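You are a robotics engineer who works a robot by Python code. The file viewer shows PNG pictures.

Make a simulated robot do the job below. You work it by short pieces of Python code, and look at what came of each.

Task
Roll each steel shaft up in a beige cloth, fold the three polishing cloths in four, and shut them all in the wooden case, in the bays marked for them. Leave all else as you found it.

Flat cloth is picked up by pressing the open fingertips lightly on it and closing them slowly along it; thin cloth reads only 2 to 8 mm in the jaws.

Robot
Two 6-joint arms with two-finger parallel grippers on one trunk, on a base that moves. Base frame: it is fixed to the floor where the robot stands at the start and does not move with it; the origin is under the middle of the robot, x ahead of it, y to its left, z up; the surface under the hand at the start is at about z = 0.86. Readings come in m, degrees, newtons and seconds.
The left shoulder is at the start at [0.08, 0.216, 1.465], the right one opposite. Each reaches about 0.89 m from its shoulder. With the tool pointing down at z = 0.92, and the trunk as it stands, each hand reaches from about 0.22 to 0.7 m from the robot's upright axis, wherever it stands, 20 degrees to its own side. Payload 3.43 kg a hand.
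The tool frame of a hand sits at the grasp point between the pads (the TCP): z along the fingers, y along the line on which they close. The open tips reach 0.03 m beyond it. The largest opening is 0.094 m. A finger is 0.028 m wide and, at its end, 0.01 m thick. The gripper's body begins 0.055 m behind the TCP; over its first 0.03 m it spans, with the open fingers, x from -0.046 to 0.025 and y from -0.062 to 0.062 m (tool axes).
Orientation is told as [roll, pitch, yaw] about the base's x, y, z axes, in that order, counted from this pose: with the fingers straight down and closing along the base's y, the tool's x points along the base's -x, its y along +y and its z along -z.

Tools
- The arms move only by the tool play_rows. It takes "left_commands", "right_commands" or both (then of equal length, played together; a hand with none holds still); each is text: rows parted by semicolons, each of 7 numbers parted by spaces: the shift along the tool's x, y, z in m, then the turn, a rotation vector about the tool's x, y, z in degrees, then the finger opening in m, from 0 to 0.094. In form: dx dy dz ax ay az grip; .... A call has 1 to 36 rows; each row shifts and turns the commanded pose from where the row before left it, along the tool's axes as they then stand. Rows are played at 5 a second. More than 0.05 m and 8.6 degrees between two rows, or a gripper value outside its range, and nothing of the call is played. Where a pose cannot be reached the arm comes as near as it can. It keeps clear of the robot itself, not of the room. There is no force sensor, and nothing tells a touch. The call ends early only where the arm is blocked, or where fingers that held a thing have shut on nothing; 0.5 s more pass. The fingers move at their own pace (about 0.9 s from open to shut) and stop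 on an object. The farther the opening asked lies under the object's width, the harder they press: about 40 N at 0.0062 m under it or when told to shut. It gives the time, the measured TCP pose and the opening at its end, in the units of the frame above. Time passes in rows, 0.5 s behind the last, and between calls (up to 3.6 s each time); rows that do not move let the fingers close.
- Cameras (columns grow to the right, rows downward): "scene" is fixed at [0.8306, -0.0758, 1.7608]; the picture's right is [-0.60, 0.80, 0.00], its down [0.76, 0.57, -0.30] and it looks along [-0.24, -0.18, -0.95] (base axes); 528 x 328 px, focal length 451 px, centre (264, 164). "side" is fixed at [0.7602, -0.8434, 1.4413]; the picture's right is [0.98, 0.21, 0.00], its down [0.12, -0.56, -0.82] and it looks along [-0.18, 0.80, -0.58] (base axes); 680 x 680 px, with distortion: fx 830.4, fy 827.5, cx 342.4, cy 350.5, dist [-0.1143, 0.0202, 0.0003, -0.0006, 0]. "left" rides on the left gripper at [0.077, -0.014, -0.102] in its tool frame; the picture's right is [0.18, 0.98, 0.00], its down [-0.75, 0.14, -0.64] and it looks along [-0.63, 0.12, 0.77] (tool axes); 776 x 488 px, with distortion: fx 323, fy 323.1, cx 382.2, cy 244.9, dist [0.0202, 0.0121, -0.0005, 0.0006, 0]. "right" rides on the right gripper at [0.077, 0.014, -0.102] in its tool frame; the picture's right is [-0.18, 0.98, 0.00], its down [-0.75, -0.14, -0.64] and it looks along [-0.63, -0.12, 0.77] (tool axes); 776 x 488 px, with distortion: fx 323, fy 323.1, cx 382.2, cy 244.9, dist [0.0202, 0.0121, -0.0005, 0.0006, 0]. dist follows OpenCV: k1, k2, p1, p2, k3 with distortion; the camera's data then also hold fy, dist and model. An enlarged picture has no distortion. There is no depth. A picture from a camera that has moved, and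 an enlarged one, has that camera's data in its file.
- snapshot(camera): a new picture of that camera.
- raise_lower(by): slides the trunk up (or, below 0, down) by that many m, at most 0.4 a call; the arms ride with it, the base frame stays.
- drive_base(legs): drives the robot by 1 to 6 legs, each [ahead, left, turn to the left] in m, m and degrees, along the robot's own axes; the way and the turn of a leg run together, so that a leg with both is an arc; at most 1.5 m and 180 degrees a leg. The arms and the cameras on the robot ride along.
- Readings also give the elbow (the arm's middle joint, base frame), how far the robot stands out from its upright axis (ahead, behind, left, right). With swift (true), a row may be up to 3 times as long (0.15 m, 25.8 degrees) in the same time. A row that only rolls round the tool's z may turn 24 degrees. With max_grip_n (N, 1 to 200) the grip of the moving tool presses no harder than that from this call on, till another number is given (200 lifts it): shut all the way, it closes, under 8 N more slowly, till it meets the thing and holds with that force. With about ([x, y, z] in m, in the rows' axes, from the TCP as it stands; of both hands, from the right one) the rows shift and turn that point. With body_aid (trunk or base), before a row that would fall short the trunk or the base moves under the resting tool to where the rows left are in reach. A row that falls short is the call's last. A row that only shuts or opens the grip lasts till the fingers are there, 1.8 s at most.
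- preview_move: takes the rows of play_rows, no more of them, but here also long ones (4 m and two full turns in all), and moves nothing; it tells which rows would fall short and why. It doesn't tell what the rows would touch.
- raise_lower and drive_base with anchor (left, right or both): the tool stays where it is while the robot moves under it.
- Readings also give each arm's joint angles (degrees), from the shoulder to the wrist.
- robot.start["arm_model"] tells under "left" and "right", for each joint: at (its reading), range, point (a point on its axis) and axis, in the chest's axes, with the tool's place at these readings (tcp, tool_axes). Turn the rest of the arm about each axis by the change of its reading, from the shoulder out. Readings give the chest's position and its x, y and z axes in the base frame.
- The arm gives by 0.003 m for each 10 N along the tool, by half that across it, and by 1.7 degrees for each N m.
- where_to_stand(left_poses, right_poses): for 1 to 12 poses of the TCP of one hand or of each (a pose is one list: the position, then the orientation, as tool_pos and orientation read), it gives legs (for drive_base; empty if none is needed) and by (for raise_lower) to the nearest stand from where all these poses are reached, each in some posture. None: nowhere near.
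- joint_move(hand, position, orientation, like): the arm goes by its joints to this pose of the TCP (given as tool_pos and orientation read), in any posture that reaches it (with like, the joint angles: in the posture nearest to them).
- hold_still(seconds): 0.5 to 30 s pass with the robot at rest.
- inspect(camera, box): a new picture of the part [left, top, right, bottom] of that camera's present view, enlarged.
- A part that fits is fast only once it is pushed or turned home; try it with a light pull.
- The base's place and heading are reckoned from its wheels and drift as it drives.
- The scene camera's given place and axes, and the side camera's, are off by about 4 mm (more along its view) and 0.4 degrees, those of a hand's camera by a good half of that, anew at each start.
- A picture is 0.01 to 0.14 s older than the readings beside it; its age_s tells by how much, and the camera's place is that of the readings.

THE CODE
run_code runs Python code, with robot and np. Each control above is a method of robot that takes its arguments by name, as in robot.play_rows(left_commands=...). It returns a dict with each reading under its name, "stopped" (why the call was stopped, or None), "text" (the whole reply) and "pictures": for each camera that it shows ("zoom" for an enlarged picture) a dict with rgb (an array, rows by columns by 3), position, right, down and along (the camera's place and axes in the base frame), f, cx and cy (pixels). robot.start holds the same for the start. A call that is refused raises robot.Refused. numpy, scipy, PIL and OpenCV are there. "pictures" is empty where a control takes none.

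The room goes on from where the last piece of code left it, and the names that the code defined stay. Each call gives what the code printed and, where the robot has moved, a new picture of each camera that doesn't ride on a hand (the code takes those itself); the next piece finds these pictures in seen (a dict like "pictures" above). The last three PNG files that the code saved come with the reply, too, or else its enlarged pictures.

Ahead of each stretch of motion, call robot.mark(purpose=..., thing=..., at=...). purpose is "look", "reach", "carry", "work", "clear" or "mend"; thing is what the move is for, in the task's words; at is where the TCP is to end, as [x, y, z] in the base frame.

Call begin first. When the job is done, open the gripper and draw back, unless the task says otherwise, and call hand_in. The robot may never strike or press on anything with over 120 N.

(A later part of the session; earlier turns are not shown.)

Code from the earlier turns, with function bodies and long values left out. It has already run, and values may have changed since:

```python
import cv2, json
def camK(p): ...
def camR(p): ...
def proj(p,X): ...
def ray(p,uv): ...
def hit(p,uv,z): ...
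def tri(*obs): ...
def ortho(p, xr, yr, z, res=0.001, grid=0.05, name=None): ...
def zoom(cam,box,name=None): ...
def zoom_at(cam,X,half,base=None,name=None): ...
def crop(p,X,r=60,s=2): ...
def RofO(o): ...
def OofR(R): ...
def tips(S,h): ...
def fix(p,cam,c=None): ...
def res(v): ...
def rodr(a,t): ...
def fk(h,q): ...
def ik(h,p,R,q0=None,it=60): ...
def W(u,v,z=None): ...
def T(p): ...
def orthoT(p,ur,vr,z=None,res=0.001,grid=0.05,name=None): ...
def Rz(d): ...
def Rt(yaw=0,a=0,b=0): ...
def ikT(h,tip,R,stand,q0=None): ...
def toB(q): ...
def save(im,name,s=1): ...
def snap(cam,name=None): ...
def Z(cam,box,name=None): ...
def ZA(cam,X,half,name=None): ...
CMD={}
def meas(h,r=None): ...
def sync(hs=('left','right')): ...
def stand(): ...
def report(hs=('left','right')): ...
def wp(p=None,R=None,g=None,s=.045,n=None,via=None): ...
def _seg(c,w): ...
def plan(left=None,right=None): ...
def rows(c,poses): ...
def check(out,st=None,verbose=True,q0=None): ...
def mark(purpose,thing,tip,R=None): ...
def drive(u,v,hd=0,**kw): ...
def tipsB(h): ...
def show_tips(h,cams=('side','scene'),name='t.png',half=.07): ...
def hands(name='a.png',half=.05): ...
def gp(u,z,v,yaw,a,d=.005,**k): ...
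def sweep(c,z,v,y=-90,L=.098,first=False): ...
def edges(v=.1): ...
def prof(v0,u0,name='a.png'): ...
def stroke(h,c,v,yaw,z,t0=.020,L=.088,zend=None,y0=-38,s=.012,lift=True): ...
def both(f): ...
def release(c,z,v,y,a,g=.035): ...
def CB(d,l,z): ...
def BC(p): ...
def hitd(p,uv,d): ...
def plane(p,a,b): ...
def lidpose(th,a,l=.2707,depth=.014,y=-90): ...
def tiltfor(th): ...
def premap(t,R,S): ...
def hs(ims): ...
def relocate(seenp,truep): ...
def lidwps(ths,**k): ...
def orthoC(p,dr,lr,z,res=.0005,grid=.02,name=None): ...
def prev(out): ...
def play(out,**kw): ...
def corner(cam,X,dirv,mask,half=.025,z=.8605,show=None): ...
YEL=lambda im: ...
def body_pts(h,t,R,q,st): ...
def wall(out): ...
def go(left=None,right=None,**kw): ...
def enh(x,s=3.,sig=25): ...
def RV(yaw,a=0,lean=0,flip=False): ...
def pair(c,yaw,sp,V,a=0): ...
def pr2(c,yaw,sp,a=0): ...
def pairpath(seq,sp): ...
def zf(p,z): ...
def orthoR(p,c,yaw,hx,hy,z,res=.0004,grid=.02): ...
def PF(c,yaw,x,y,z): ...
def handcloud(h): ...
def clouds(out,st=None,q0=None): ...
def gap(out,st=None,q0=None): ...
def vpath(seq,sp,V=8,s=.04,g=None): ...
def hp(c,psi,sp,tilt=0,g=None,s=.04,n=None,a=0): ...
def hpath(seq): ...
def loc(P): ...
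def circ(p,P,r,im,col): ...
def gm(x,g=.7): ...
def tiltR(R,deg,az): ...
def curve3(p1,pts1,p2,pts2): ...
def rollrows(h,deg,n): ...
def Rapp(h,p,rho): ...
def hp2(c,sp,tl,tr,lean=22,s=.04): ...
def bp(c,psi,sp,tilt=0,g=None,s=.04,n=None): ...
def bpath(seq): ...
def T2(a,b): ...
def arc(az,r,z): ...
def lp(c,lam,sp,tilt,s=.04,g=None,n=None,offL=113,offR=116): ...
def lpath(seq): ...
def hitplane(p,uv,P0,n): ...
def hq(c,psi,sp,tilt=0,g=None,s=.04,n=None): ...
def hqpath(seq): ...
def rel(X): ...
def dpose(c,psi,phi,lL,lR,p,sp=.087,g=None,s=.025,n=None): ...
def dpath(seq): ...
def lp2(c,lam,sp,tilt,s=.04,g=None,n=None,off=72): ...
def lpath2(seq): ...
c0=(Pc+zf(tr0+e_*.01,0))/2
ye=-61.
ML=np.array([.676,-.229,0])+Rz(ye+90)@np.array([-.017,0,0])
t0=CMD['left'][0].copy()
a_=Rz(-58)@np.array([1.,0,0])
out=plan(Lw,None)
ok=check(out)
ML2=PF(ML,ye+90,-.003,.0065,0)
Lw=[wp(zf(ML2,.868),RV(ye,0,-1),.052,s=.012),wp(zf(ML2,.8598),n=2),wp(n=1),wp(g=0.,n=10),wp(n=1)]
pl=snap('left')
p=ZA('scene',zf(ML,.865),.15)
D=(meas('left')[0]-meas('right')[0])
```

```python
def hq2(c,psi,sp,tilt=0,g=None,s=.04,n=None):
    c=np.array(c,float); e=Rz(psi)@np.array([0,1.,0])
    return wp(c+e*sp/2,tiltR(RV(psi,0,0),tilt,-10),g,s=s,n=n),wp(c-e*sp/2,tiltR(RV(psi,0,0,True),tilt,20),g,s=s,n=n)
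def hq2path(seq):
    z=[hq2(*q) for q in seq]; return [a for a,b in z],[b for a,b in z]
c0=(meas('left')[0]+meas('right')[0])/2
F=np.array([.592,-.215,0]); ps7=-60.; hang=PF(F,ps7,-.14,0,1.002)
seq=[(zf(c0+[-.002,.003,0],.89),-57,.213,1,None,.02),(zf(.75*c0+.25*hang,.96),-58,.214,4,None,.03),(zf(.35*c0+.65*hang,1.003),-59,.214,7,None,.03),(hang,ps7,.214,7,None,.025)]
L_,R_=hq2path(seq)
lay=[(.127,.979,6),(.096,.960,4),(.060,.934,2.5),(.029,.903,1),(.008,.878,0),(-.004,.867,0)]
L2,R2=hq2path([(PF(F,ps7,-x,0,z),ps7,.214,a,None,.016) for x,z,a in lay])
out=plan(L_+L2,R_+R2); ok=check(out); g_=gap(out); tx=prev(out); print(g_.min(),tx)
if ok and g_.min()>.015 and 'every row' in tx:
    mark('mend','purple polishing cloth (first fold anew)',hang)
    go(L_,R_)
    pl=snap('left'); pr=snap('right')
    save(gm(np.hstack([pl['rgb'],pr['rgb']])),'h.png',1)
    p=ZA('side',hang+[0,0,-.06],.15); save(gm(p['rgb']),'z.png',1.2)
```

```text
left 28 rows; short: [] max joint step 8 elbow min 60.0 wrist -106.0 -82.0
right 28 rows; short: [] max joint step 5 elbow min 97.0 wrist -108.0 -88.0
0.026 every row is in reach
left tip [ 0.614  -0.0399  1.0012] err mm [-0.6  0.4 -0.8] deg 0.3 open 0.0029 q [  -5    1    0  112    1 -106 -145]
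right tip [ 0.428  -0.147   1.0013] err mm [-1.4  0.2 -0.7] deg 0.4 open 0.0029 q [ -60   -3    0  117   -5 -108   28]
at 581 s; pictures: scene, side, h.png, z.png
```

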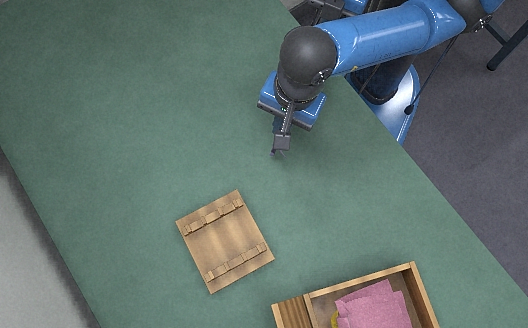

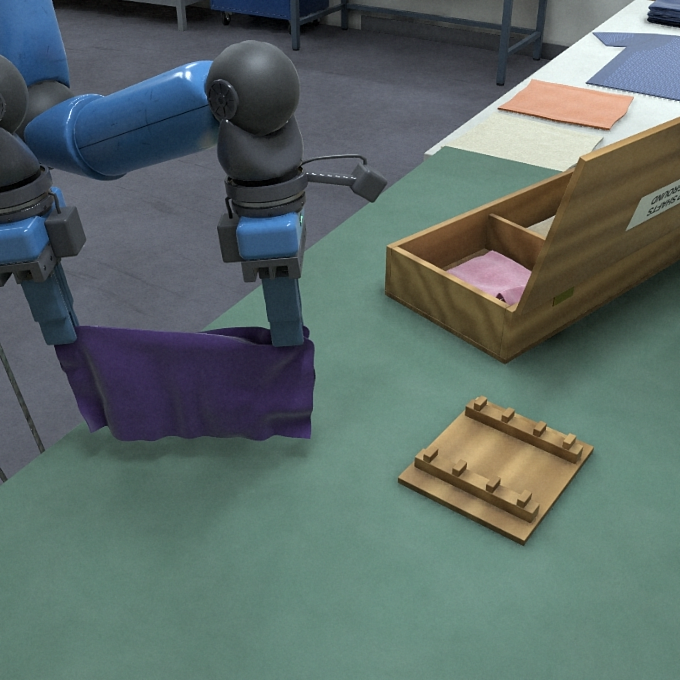

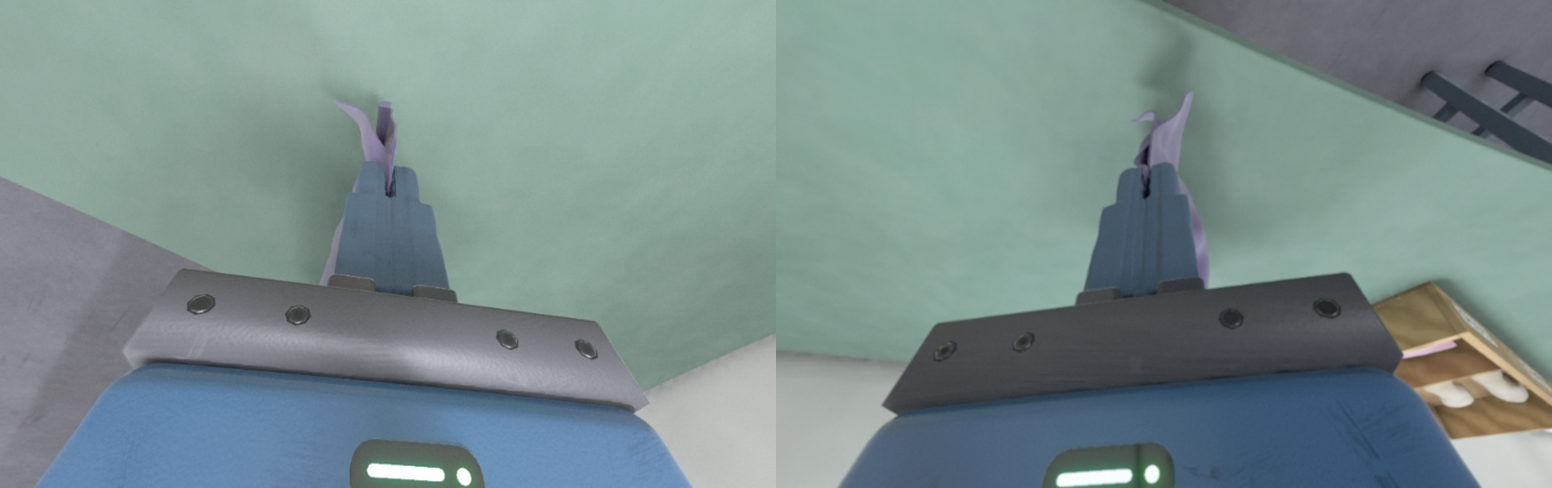

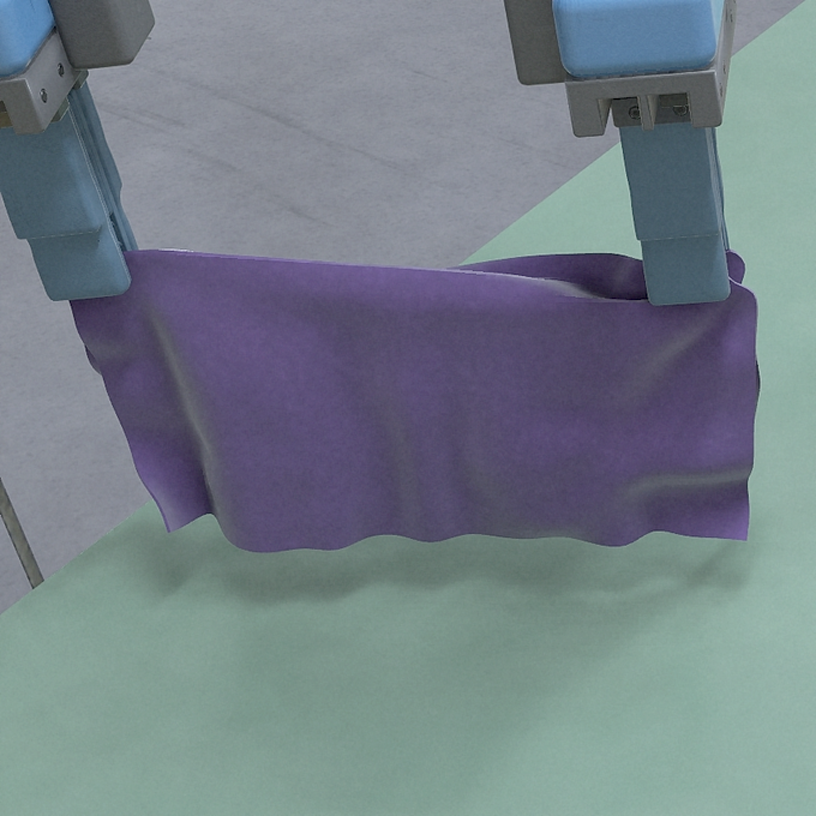

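```python
mark('mend','purple polishing cloth (first fold anew)',PF(F,ps7,.004,0,.867))
go(L2,R2)
pl=snap('left'); pr=snap('right'); cF=PF(F,ps7,-.06,0,0); sd=ZA('side',zf(cF,.865),.17); sc=ZA('scene',zf(cF,.865),.17)
a=orthoR(sd,cF,ps7,.09,.16,.862,res=.0004); b=orthoR(pl,cF,ps7,.09,.16,.862,res=.0004); c_=orthoR(pr,cF,ps7,.09,.16,.862,res=.0004); d_=orthoR(sc,cF,ps7,.09,.16,.862,res=.0004)
save(np.vstack([gm(a),gm(d_),np.hstack([gm(b)[:,:400],gm(c_)[:,400:]])]),'o.png',1); save(gm(sd['rgb']),'z.png',1.2)
```

```text
left tip [ 0.687  -0.1653  0.8663] err mm [ 0.4 -0.3 -0.7] deg 0.4 open 0.0029 q [ -20   22    0   60    0  -82 -130]
right tip [ 0.501  -0.2707  0.8697] err mm [-0.3  1.2  2.7] deg 0.4 open 0.0034 q [-32  -7   0  97   0 -90   2]
at 585 s; pictures: scene, side, o.png, z.png
```

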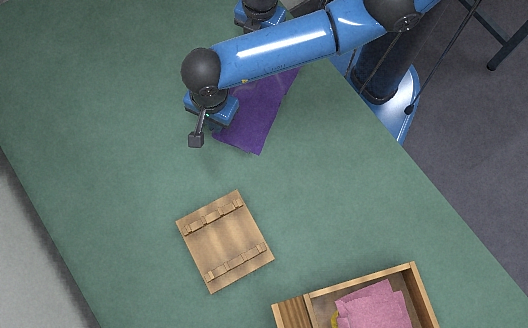

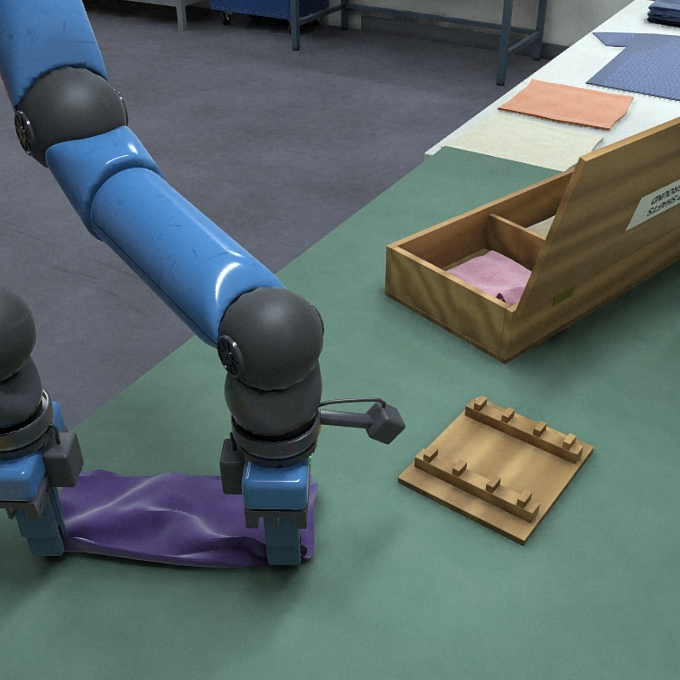

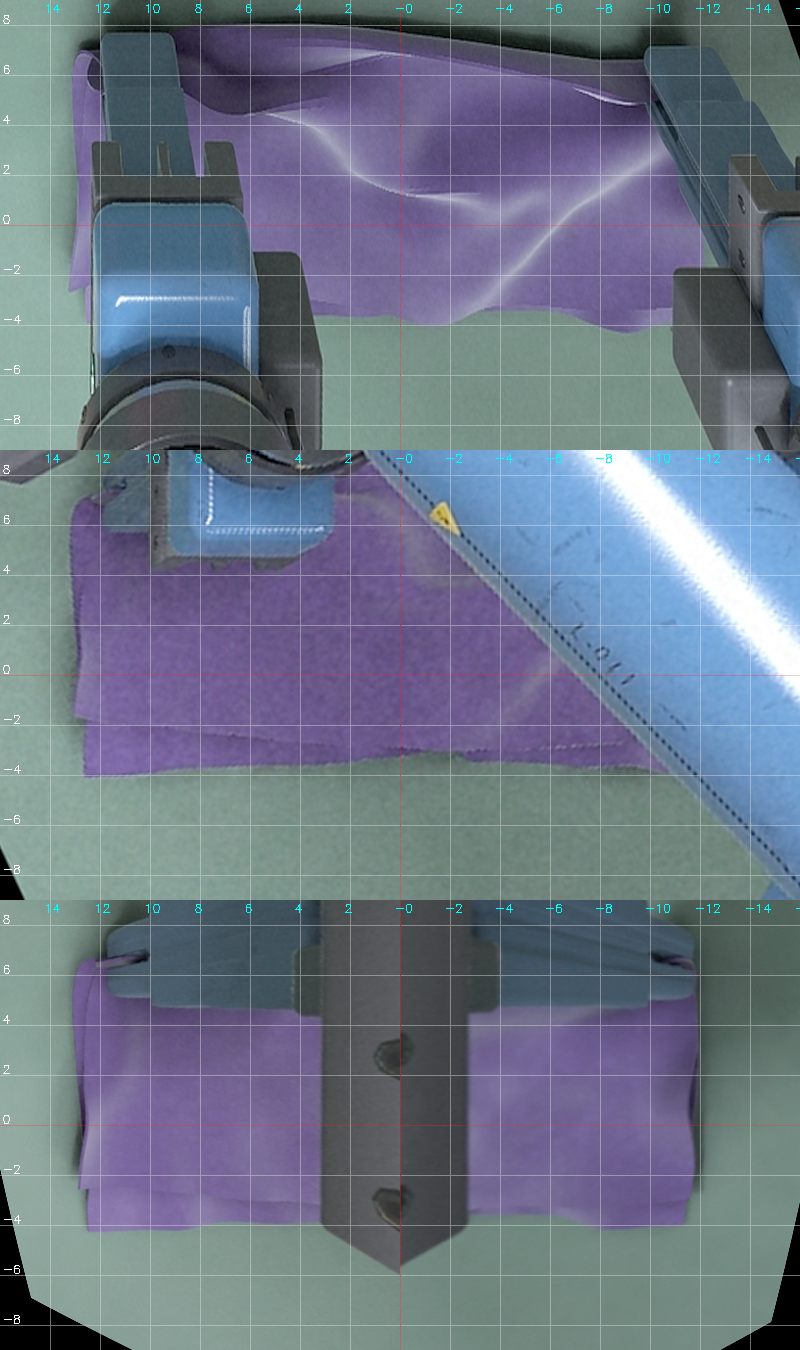

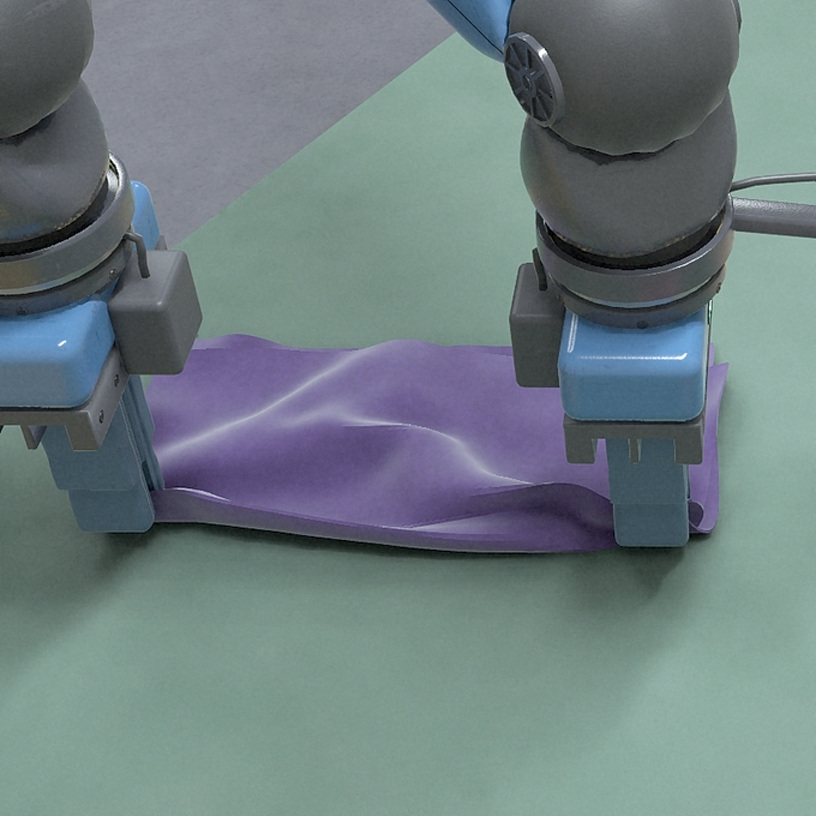

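```python
rel=[(PF(F,ps7,.005,0,.867),ps7,.214,0,.012,.02,1),(PF(F,ps7,.018,0,.868),ps7,.214,0,.04,.02,3),(PF(F,ps7,.036,0,.872),ps7,.214,0,.04,.02,2),(PF(F,ps7,.044,0,.90),ps7,.214,0,.045,.03,1)]
L_,R_=hq2path(rel)
y7=ps7+90; sp7=.112
c7=PF(cF,ps7,.012,.004,.90)
Lh,Rh=vpath([(c7,y7,0,.052)],sp7,V=3)
Lm=[wp(PF(cF,ps7,.02,.10,.915),RV(ps7+45,0,0),.052),wp(PF(cF,ps7,-.05,.04,.912),RV(y7-10,0,-3),.052)]
Rm=[wp(PF(cF,ps7,.115,-.07,.915),RV(ps7+45,0,0,True),.052),wp(PF(cF,ps7,.095,-.025,.912),RV(y7-10,0,3,True),.052)]
out=plan(L_+Lm+Lh,R_+Rm+Rh); ok=check(out); g_=gap(out); print(g_)
if ok and g_.min()>.012:
    mark('clear','purple polishing cloth',PF(F,ps7,.044,0,.90))
    go(L_,R_)
    mark('reach','purple polishing cloth (second fold)',c7)
    go(Lm+Lh,Rm+Rh)
    pl=snap('left'); pr=snap('right'); sd=ZA('side',zf(cF,.865),.17); sc=ZA('scene',zf(cF,.865),.17)
    ims=[gm(orthoR(x,cF,ps7,.10,.16,.863,res=.0005)) for x in (sd,sc,pl,pr)]
    save(np.vstack([np.hstack(ims[:2]),np.hstack(ims[2:])]),'o.png',1.2)
    z=ZA('left',PF(cF,ps7,-.03,.004,.863),.06); save(gm(z['rgb']),'z.png',1.6)
```

```text
left 20 rows; short: [] max joint step 8 elbow min 53.0 wrist -96.0 -80.0
right 20 rows; short: [] max joint step 8 elbow min 82.0 wrist -98.0 -90.0
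[0.077 0.078 0.078 0.079 0.08  0.082 0.082 0.083 0.086 0.089 0.092 0.093
 0.092 0.081 0.073 0.067 0.066 0.067 0.044 0.025]
left tip [ 0.7077 -0.2001  0.8999] err mm [ 1.  -0.5 -0.1] deg 0.5 open 0.0447 q [ -23   27    0   59    0  -85 -128]
right tip [ 0.5205 -0.3067  0.8992] err mm [-0.9 -0.1 -0.8] deg 0.4 open 0.0455 q [-24  -7   0 103   0 -95  -6]
left tip [ 0.543  -0.1233  0.899 ] err mm [-0.5 -0.4 -1. ] deg 0.4 open 0.0517 q [-20  -6   0 101   2 -93 -40]
right tip [ 0.5983 -0.2198  0.8992] err mm [-1.2  0.1 -0.8] deg 0.2 open 0.0525 q [-29  10   0  83   3 -93 -91]
at 591 s; pictures: scene, side, o.png, z.png
```

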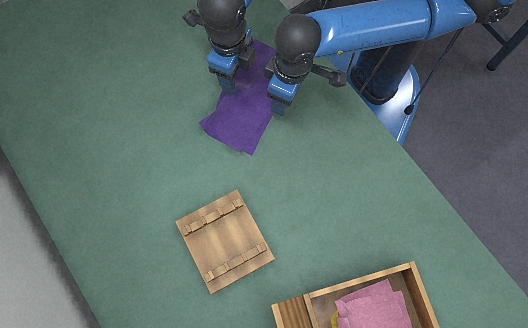

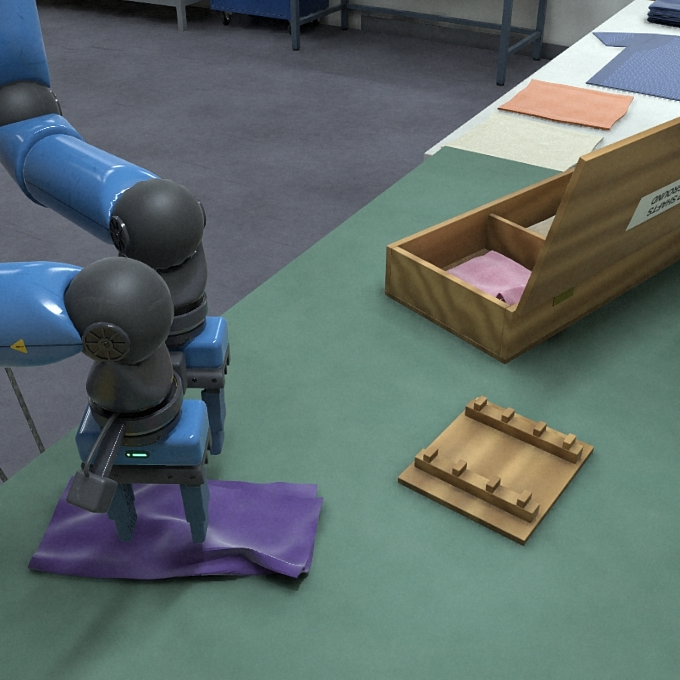

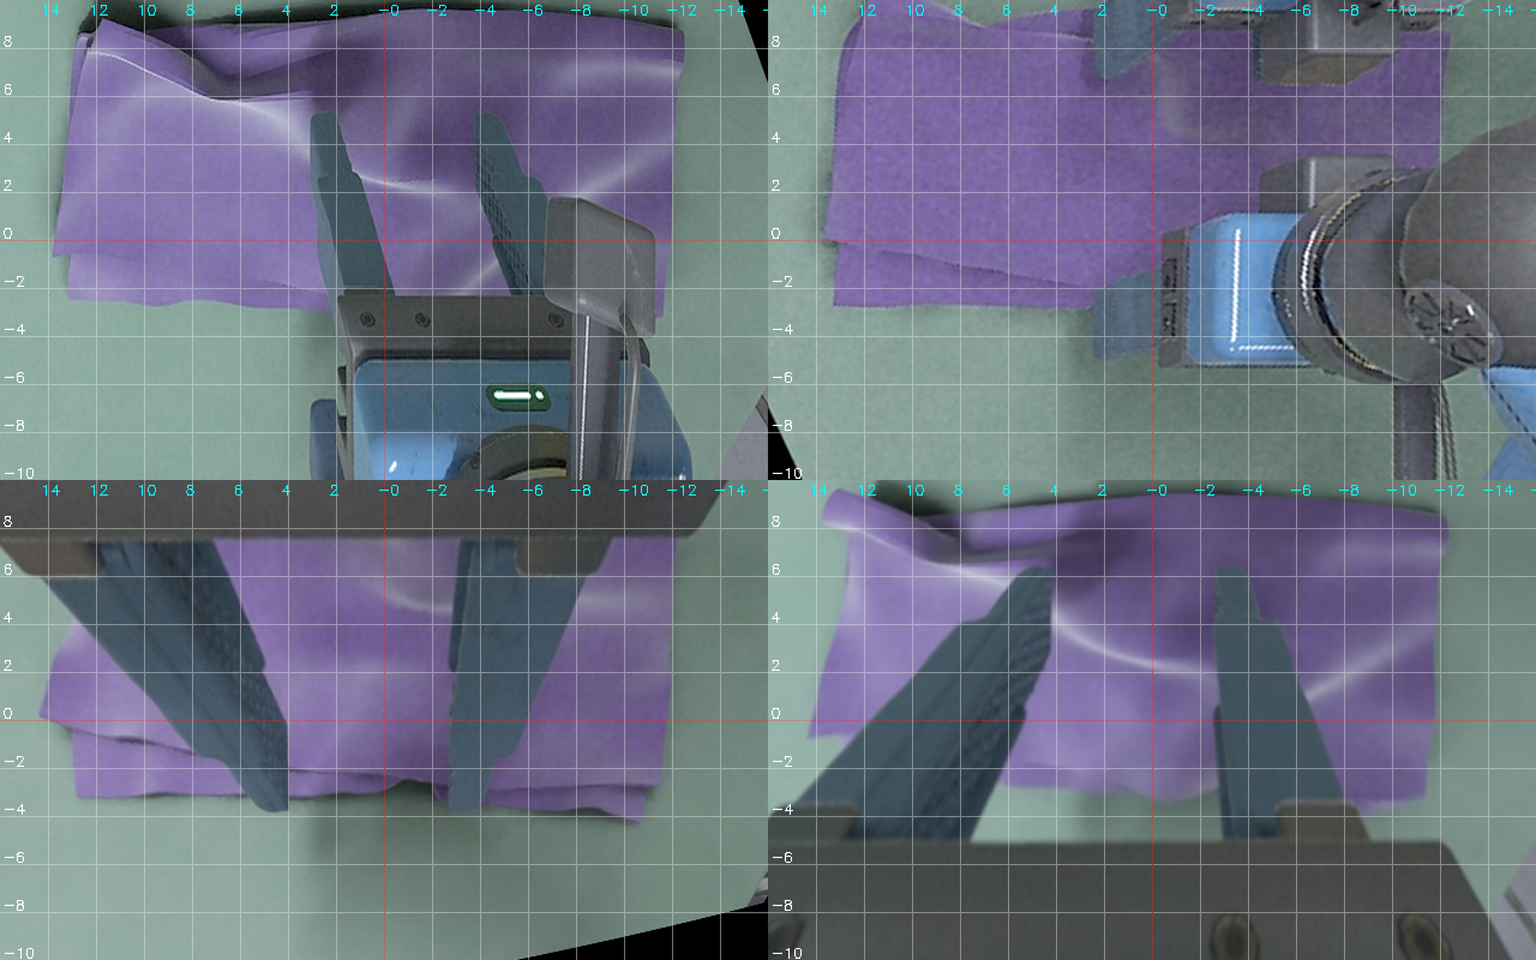

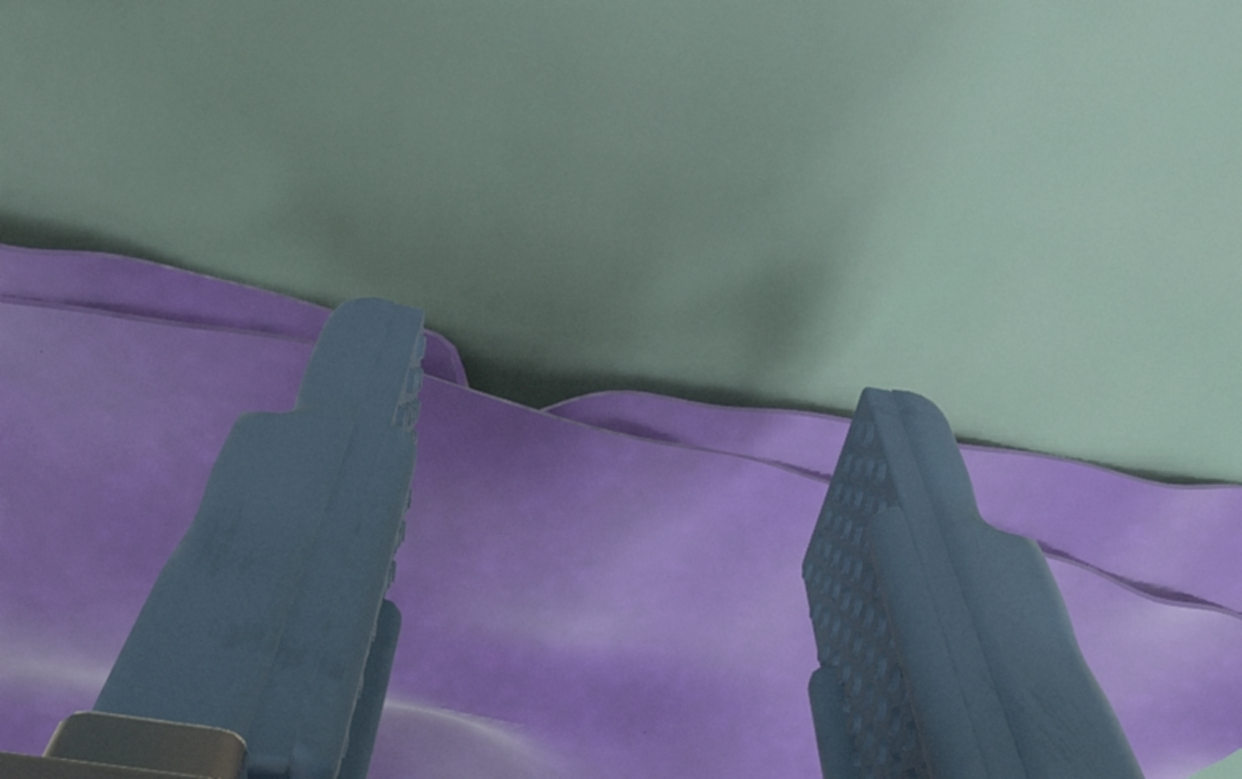

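```python
sync()
for h in CMD: CMD[h][2]=.052
pLf=PF(cF,ps7,-.0325,.006,0); pRt=PF(cF,ps7,.086,-.001,0)
RLf=RV(ps7+85,0,-4); RRt=RV(ps7+88,0,4,True)
Lw=[wp(zf(pLf,.878),RLf,.058,s=.015)]; Rw=[wp(zf(pRt,.882),RRt,.058,s=.015)]
out=plan(Lw,Rw); ok=check(out); print(gap(out))
mark('reach','purple polishing cloth (second fold)',zf(pLf,.862))
go(Lw,Rw)
pl=ZA('left',zf(pLf,.865),.07); pr=ZA('right',zf(pRt,.865),.07)
def mk(p,c,yaw,h):
    im=gm(orthoR(p,c,ps7,.035,.07,.8625,res=.00012,grid=.01))
    for sgn in(-1,1):
        P=np.array([PF(c,yaw,sgn*a,b,0) for a,b in((.029,-.014),(.039,-.014),(.039,.014),(.029,.014))]); Q=(P-zf(c,0))@Rz(ps7)
        cv2.polylines(im,[np.int32(np.c_[(.07-Q[:,1])/.00012,(.035-Q[:,0])/.00012])],True,(255,255,0),1)
    return im
save(np.vstack([mk(pr,pRt,ps7+88,'right'),mk(pl,pLf,ps7+85,'left')]),'o.png',1)
```

```text
left 2 rows; short: [] max joint step 3 elbow min 96.0 wrist -91.0 -89.0
right 2 rows; short: [] max joint step 2 elbow min 80.0 wrist -91.0 -90.0
[0.029 0.034]
left tip [ 0.5512 -0.132   0.8783] err mm [ 0.3 -0.1  0.3] deg 0.2 open 0.0575 q [-20  -4   0  96   3 -89 -45]
right tip [ 0.6045 -0.2377  0.8821] err mm [0.4 0.3 0.1] deg 0.4 open 0.0575 q [-26  10   0  80   4 -90 -92]
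at 592 s; pictures: scene, side, o.png
```

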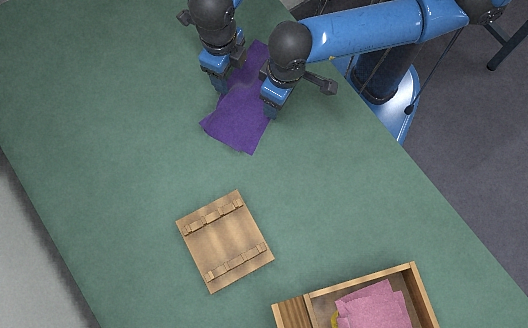

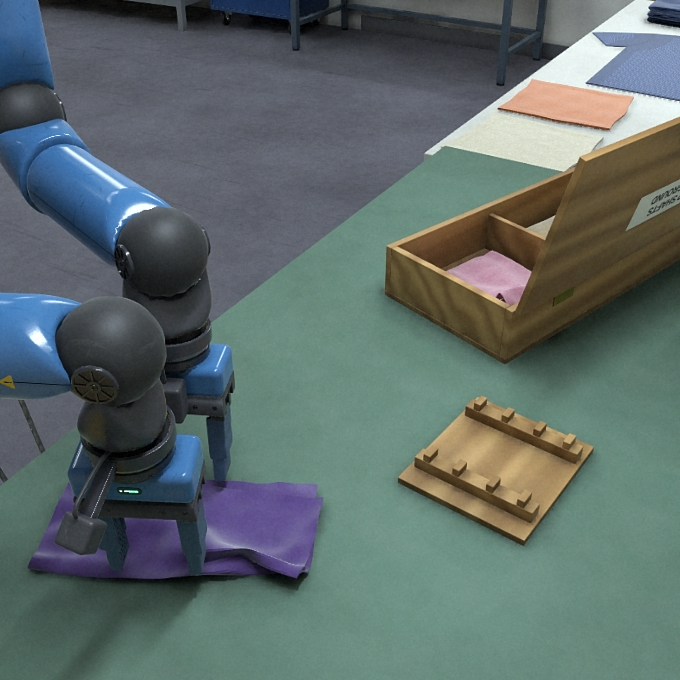

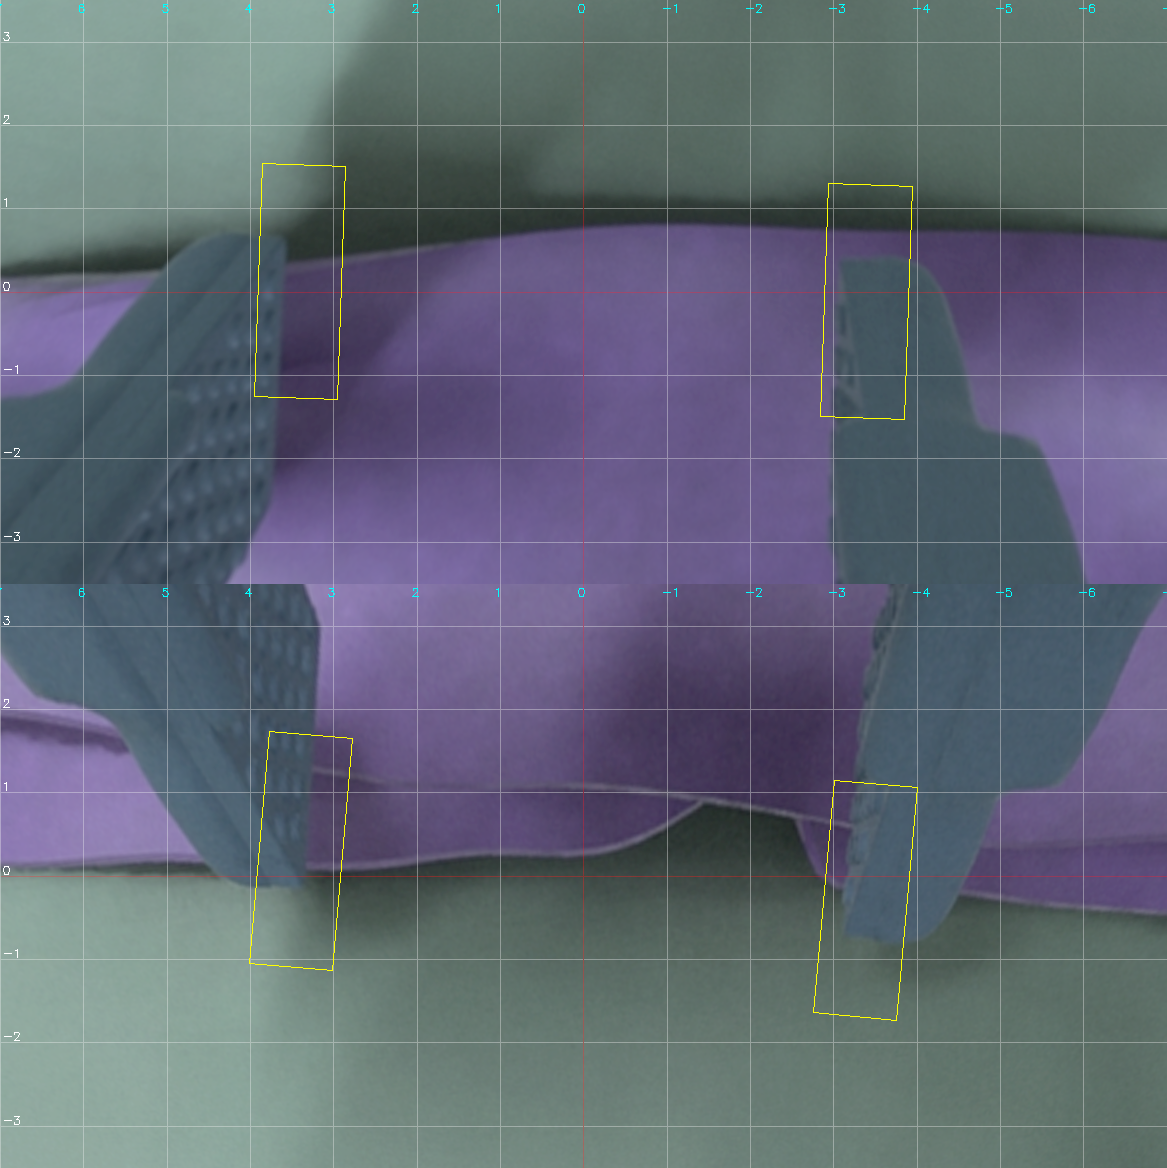

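```python
pLf=PF(cF,ps7,-.0335,.006,0)
Lw=[wp(zf(pLf,.867),n=2),wp(zf(pLf,.8606),n=2),wp(n=1)]; Rw=[wp(zf(pRt,.869),n=2),wp(zf(pRt,.8618),n=2),wp(n=1)]
go(Lw,Rw)
hands('h.png',.06)
```

```text
left tip [ 0.5517 -0.1312  0.8624] err mm [ 1.2 -0.1  1.8] deg 0.2 open 0.0575 q [-20  -4   0  93   3 -86 -45]
right tip [ 0.604  -0.2378  0.8621] err mm [-0.2  0.2  0.3] deg 0.3 open 0.0575 q [-26  11   0  75   4 -86 -92]
at 593 s; pictures: scene, side, h.png
```

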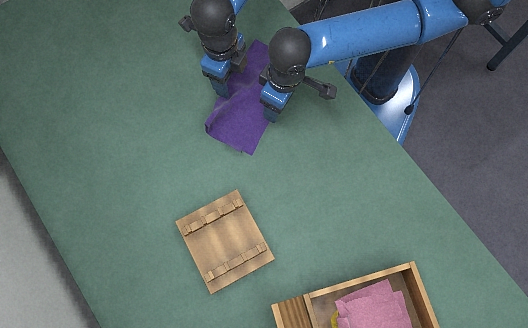

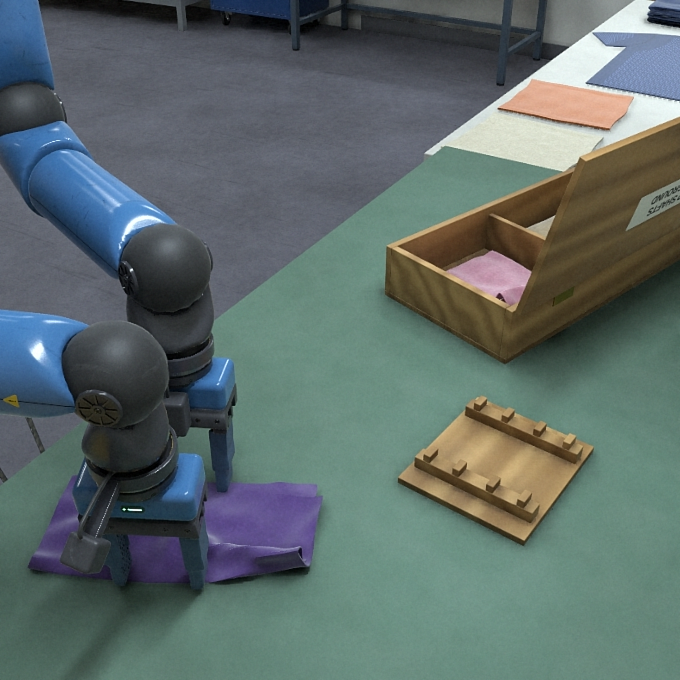

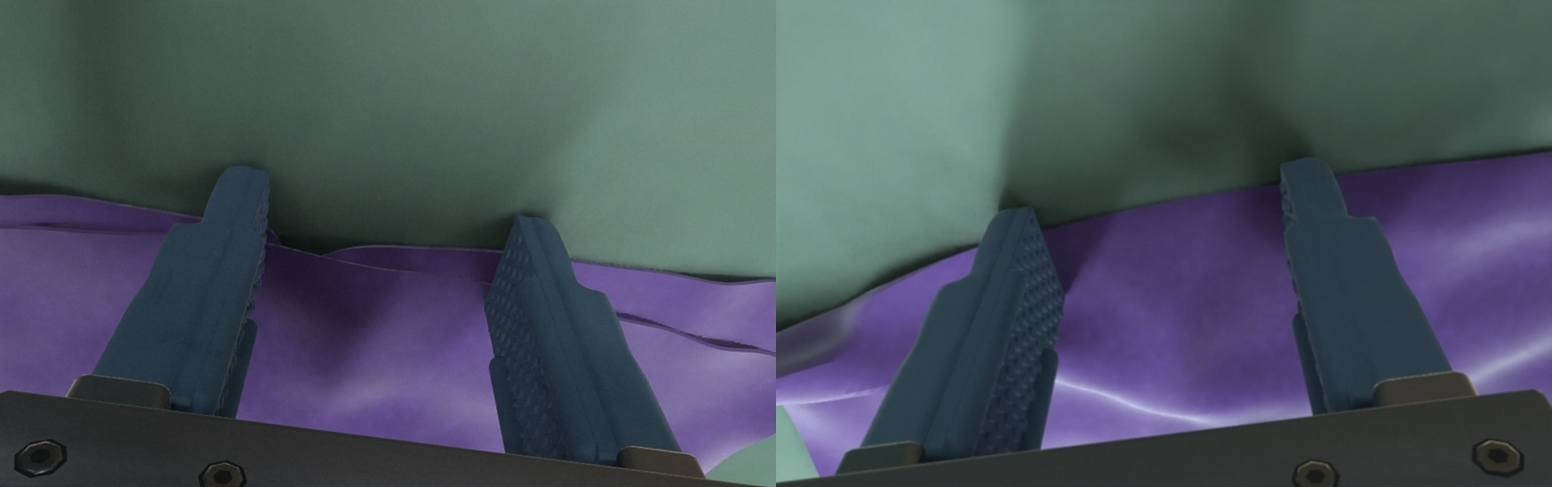

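```python
go([wp(n=1),wp(n=1),wp(g=0.,n=10),wp(n=2)],[wp(zf(pRt,.8602),n=1),wp(n=1),wp(g=0.,n=10),wp(n=2)])
hands('h.png',.05)
pl=snap('left'); pr=snap('right'); sd=ZA('side',zf(cF,.865),.17); sc=ZA('scene',zf(cF,.865),.17)
cG=PF(cF,ps7,.03,0,0)
ims=[gm(orthoR(x,cG,ps7,.10,.16,.863,res=.0005)) for x in (sd,sc,pl,pr)]
save(np.vstack([np.hstack(ims[:2]),np.hstack(ims[2:])]),'o.png',1.1)
```

```text
left tip [ 0.5516 -0.1323  0.8622] err mm [ 1.1 -1.3  1.6] deg 0.4 open 0.0032 q [-20  -4   0  93   3 -86 -45]
right tip [ 0.605  -0.2375  0.8621] err mm [0.8 0.6 1.9] deg 0.3 open 0.0084 q [-26  11   0  76   4 -86 -92]
at 603 s; pictures: scene, side, h.png, o.png
```

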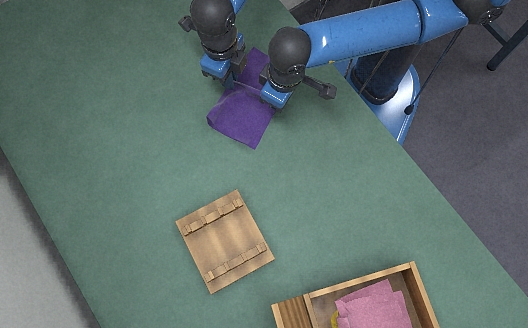

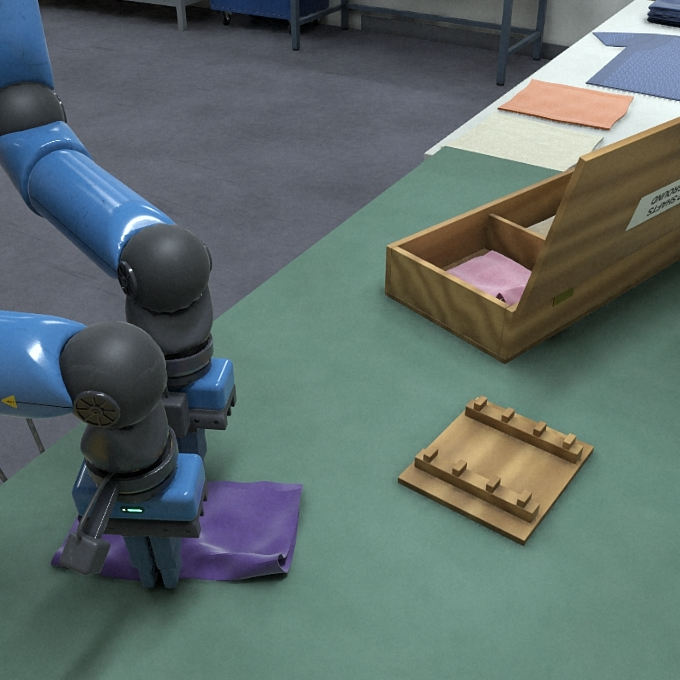

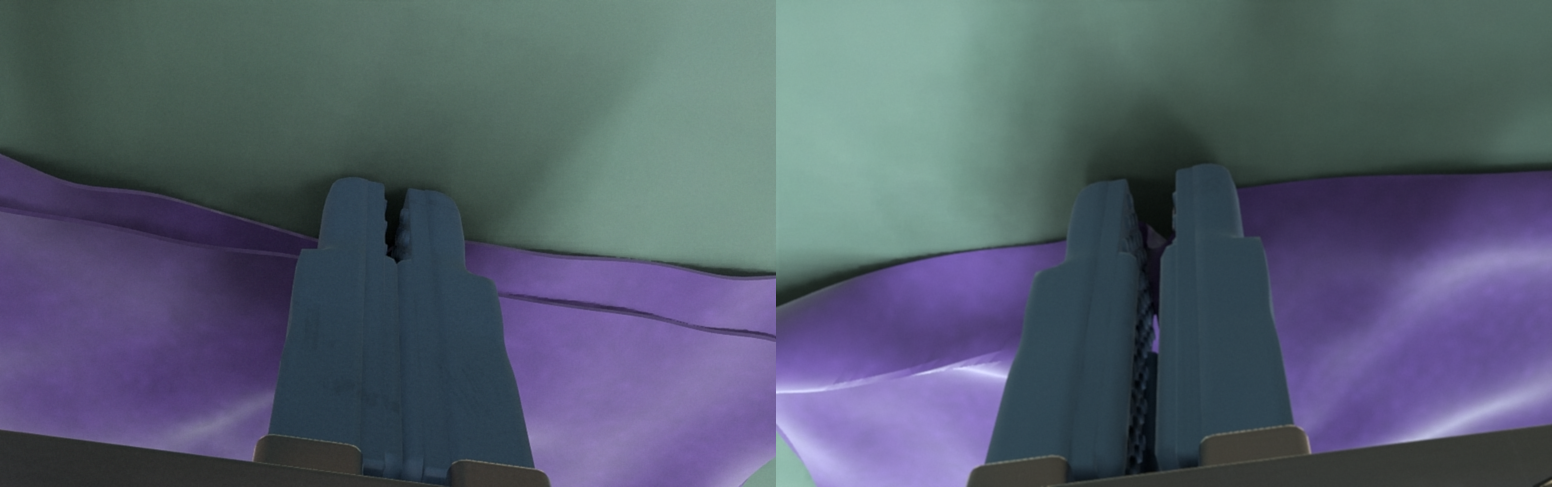

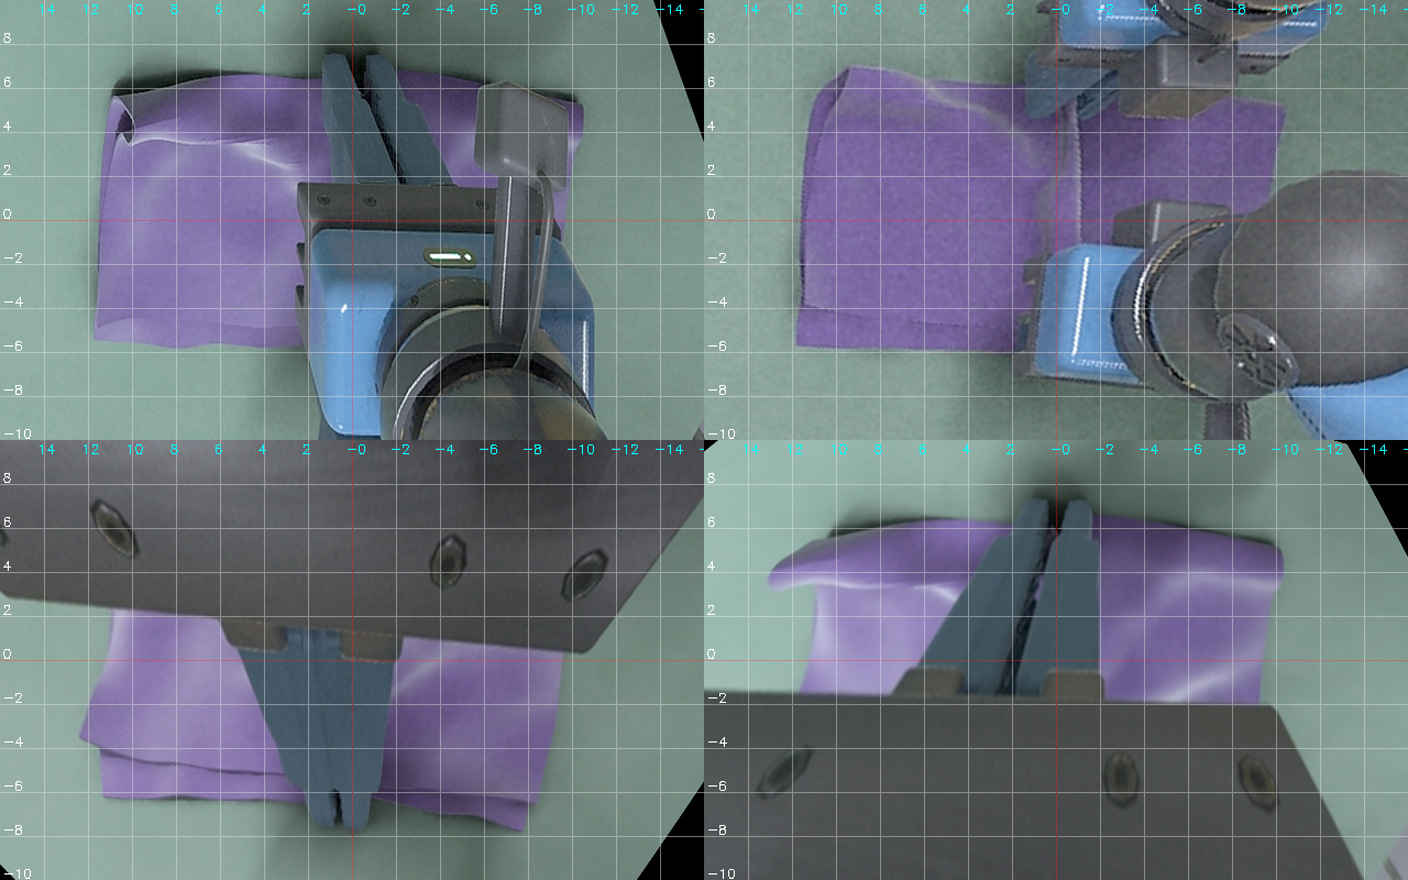

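```python
c7=zf((CMD['left'][0]+CMD['right'][0])/2,0); y7=26.7; sp7=.1185; V7=4
s_=stand(); carry=np.array([s_[0]+.32,s_[1]+.095,1.005])
seq=[(zf(c7,.885),y7,0),(zf(c7,.98)+[-.005,.002,0],y7-3,2),(zf(.5*c7+.5*carry,1.003),5,6),(carry,-19,9)]
L_,R_=vpath(seq,sp7,V=V7,s=.022)
out=plan(L_,R_); ok=check(out); g_=gap(out); print(g_)
if ok and g_.min()>=.011:
    mark('work','purple polishing cloth (second fold)',carry)
    go(L_,R_)
    hands('h.png',.12)
    p=ZA('side',carry+[0,0,-.06],.11); save(gm(p['rgb']),'z.png',1)
```

```text
left 15 rows; short: [] max joint step 8 elbow min 95.0 wrist -107.0 -88.0
right 15 rows; short: [] max joint step 10 elbow min 78.0 wrist -108.0 -88.0
[0.035 0.035 0.035 0.035 0.035 0.035 0.035 0.033 0.033 0.033 0.035 0.033
 0.032 0.033 0.035]
left tip [ 0.4957 -0.0696  1.0048] err mm [ 0.6 -0.1 -0.2] deg 0.2 open 0.0031 q [ -10  -17    0  130    6 -105  -98]
right tip [ 0.4581 -0.1813  1.0057] err mm [1.6 0.3 0.7] deg 0.2 open 0.0028 q [ -54   -5    0  119   -8 -108  -20]
at 607 s; pictures: scene, side, h.png, z.png
```

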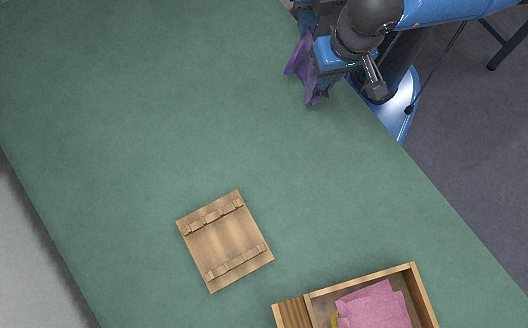

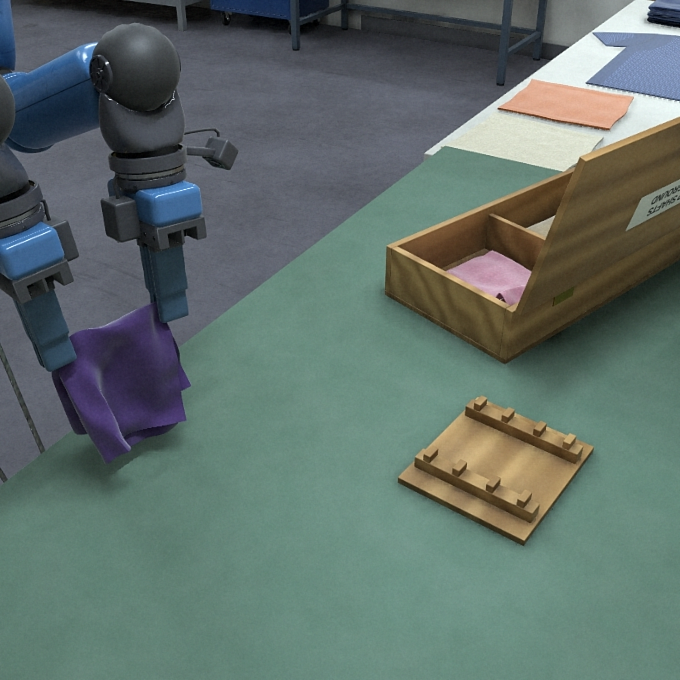

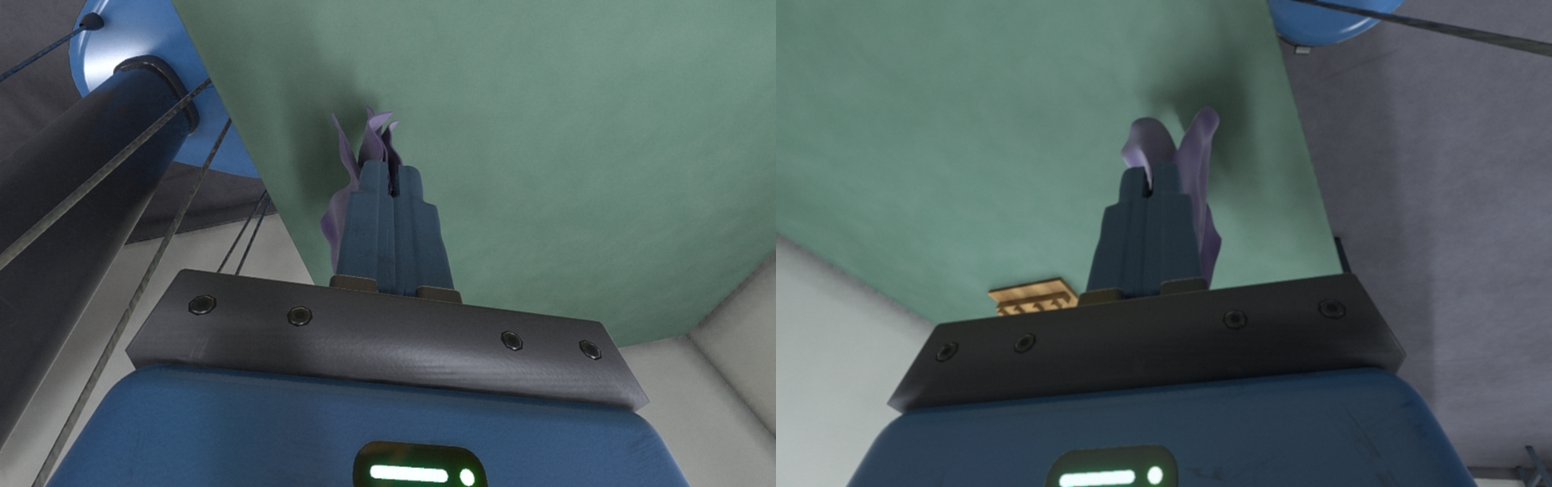

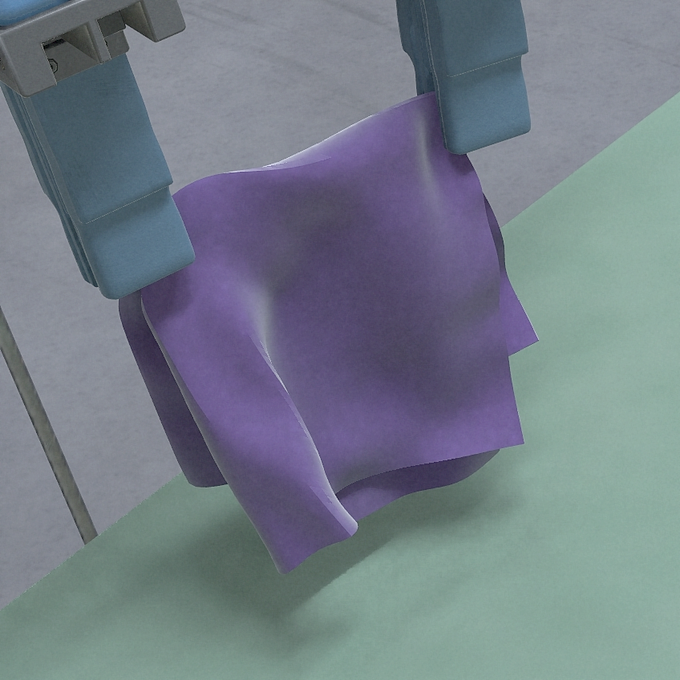

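```python
X=meas('left')[0]+[-.01,-.01,-.09]
a=ZA('left',X,.05); b=ZA('scene',X,.07)
save(gm(a['rgb']),'a.png',1.3); save(gm(b['rgb']),'b.png',1.8)
```

```text
at 607 s; pictures: a.png, b.png
```

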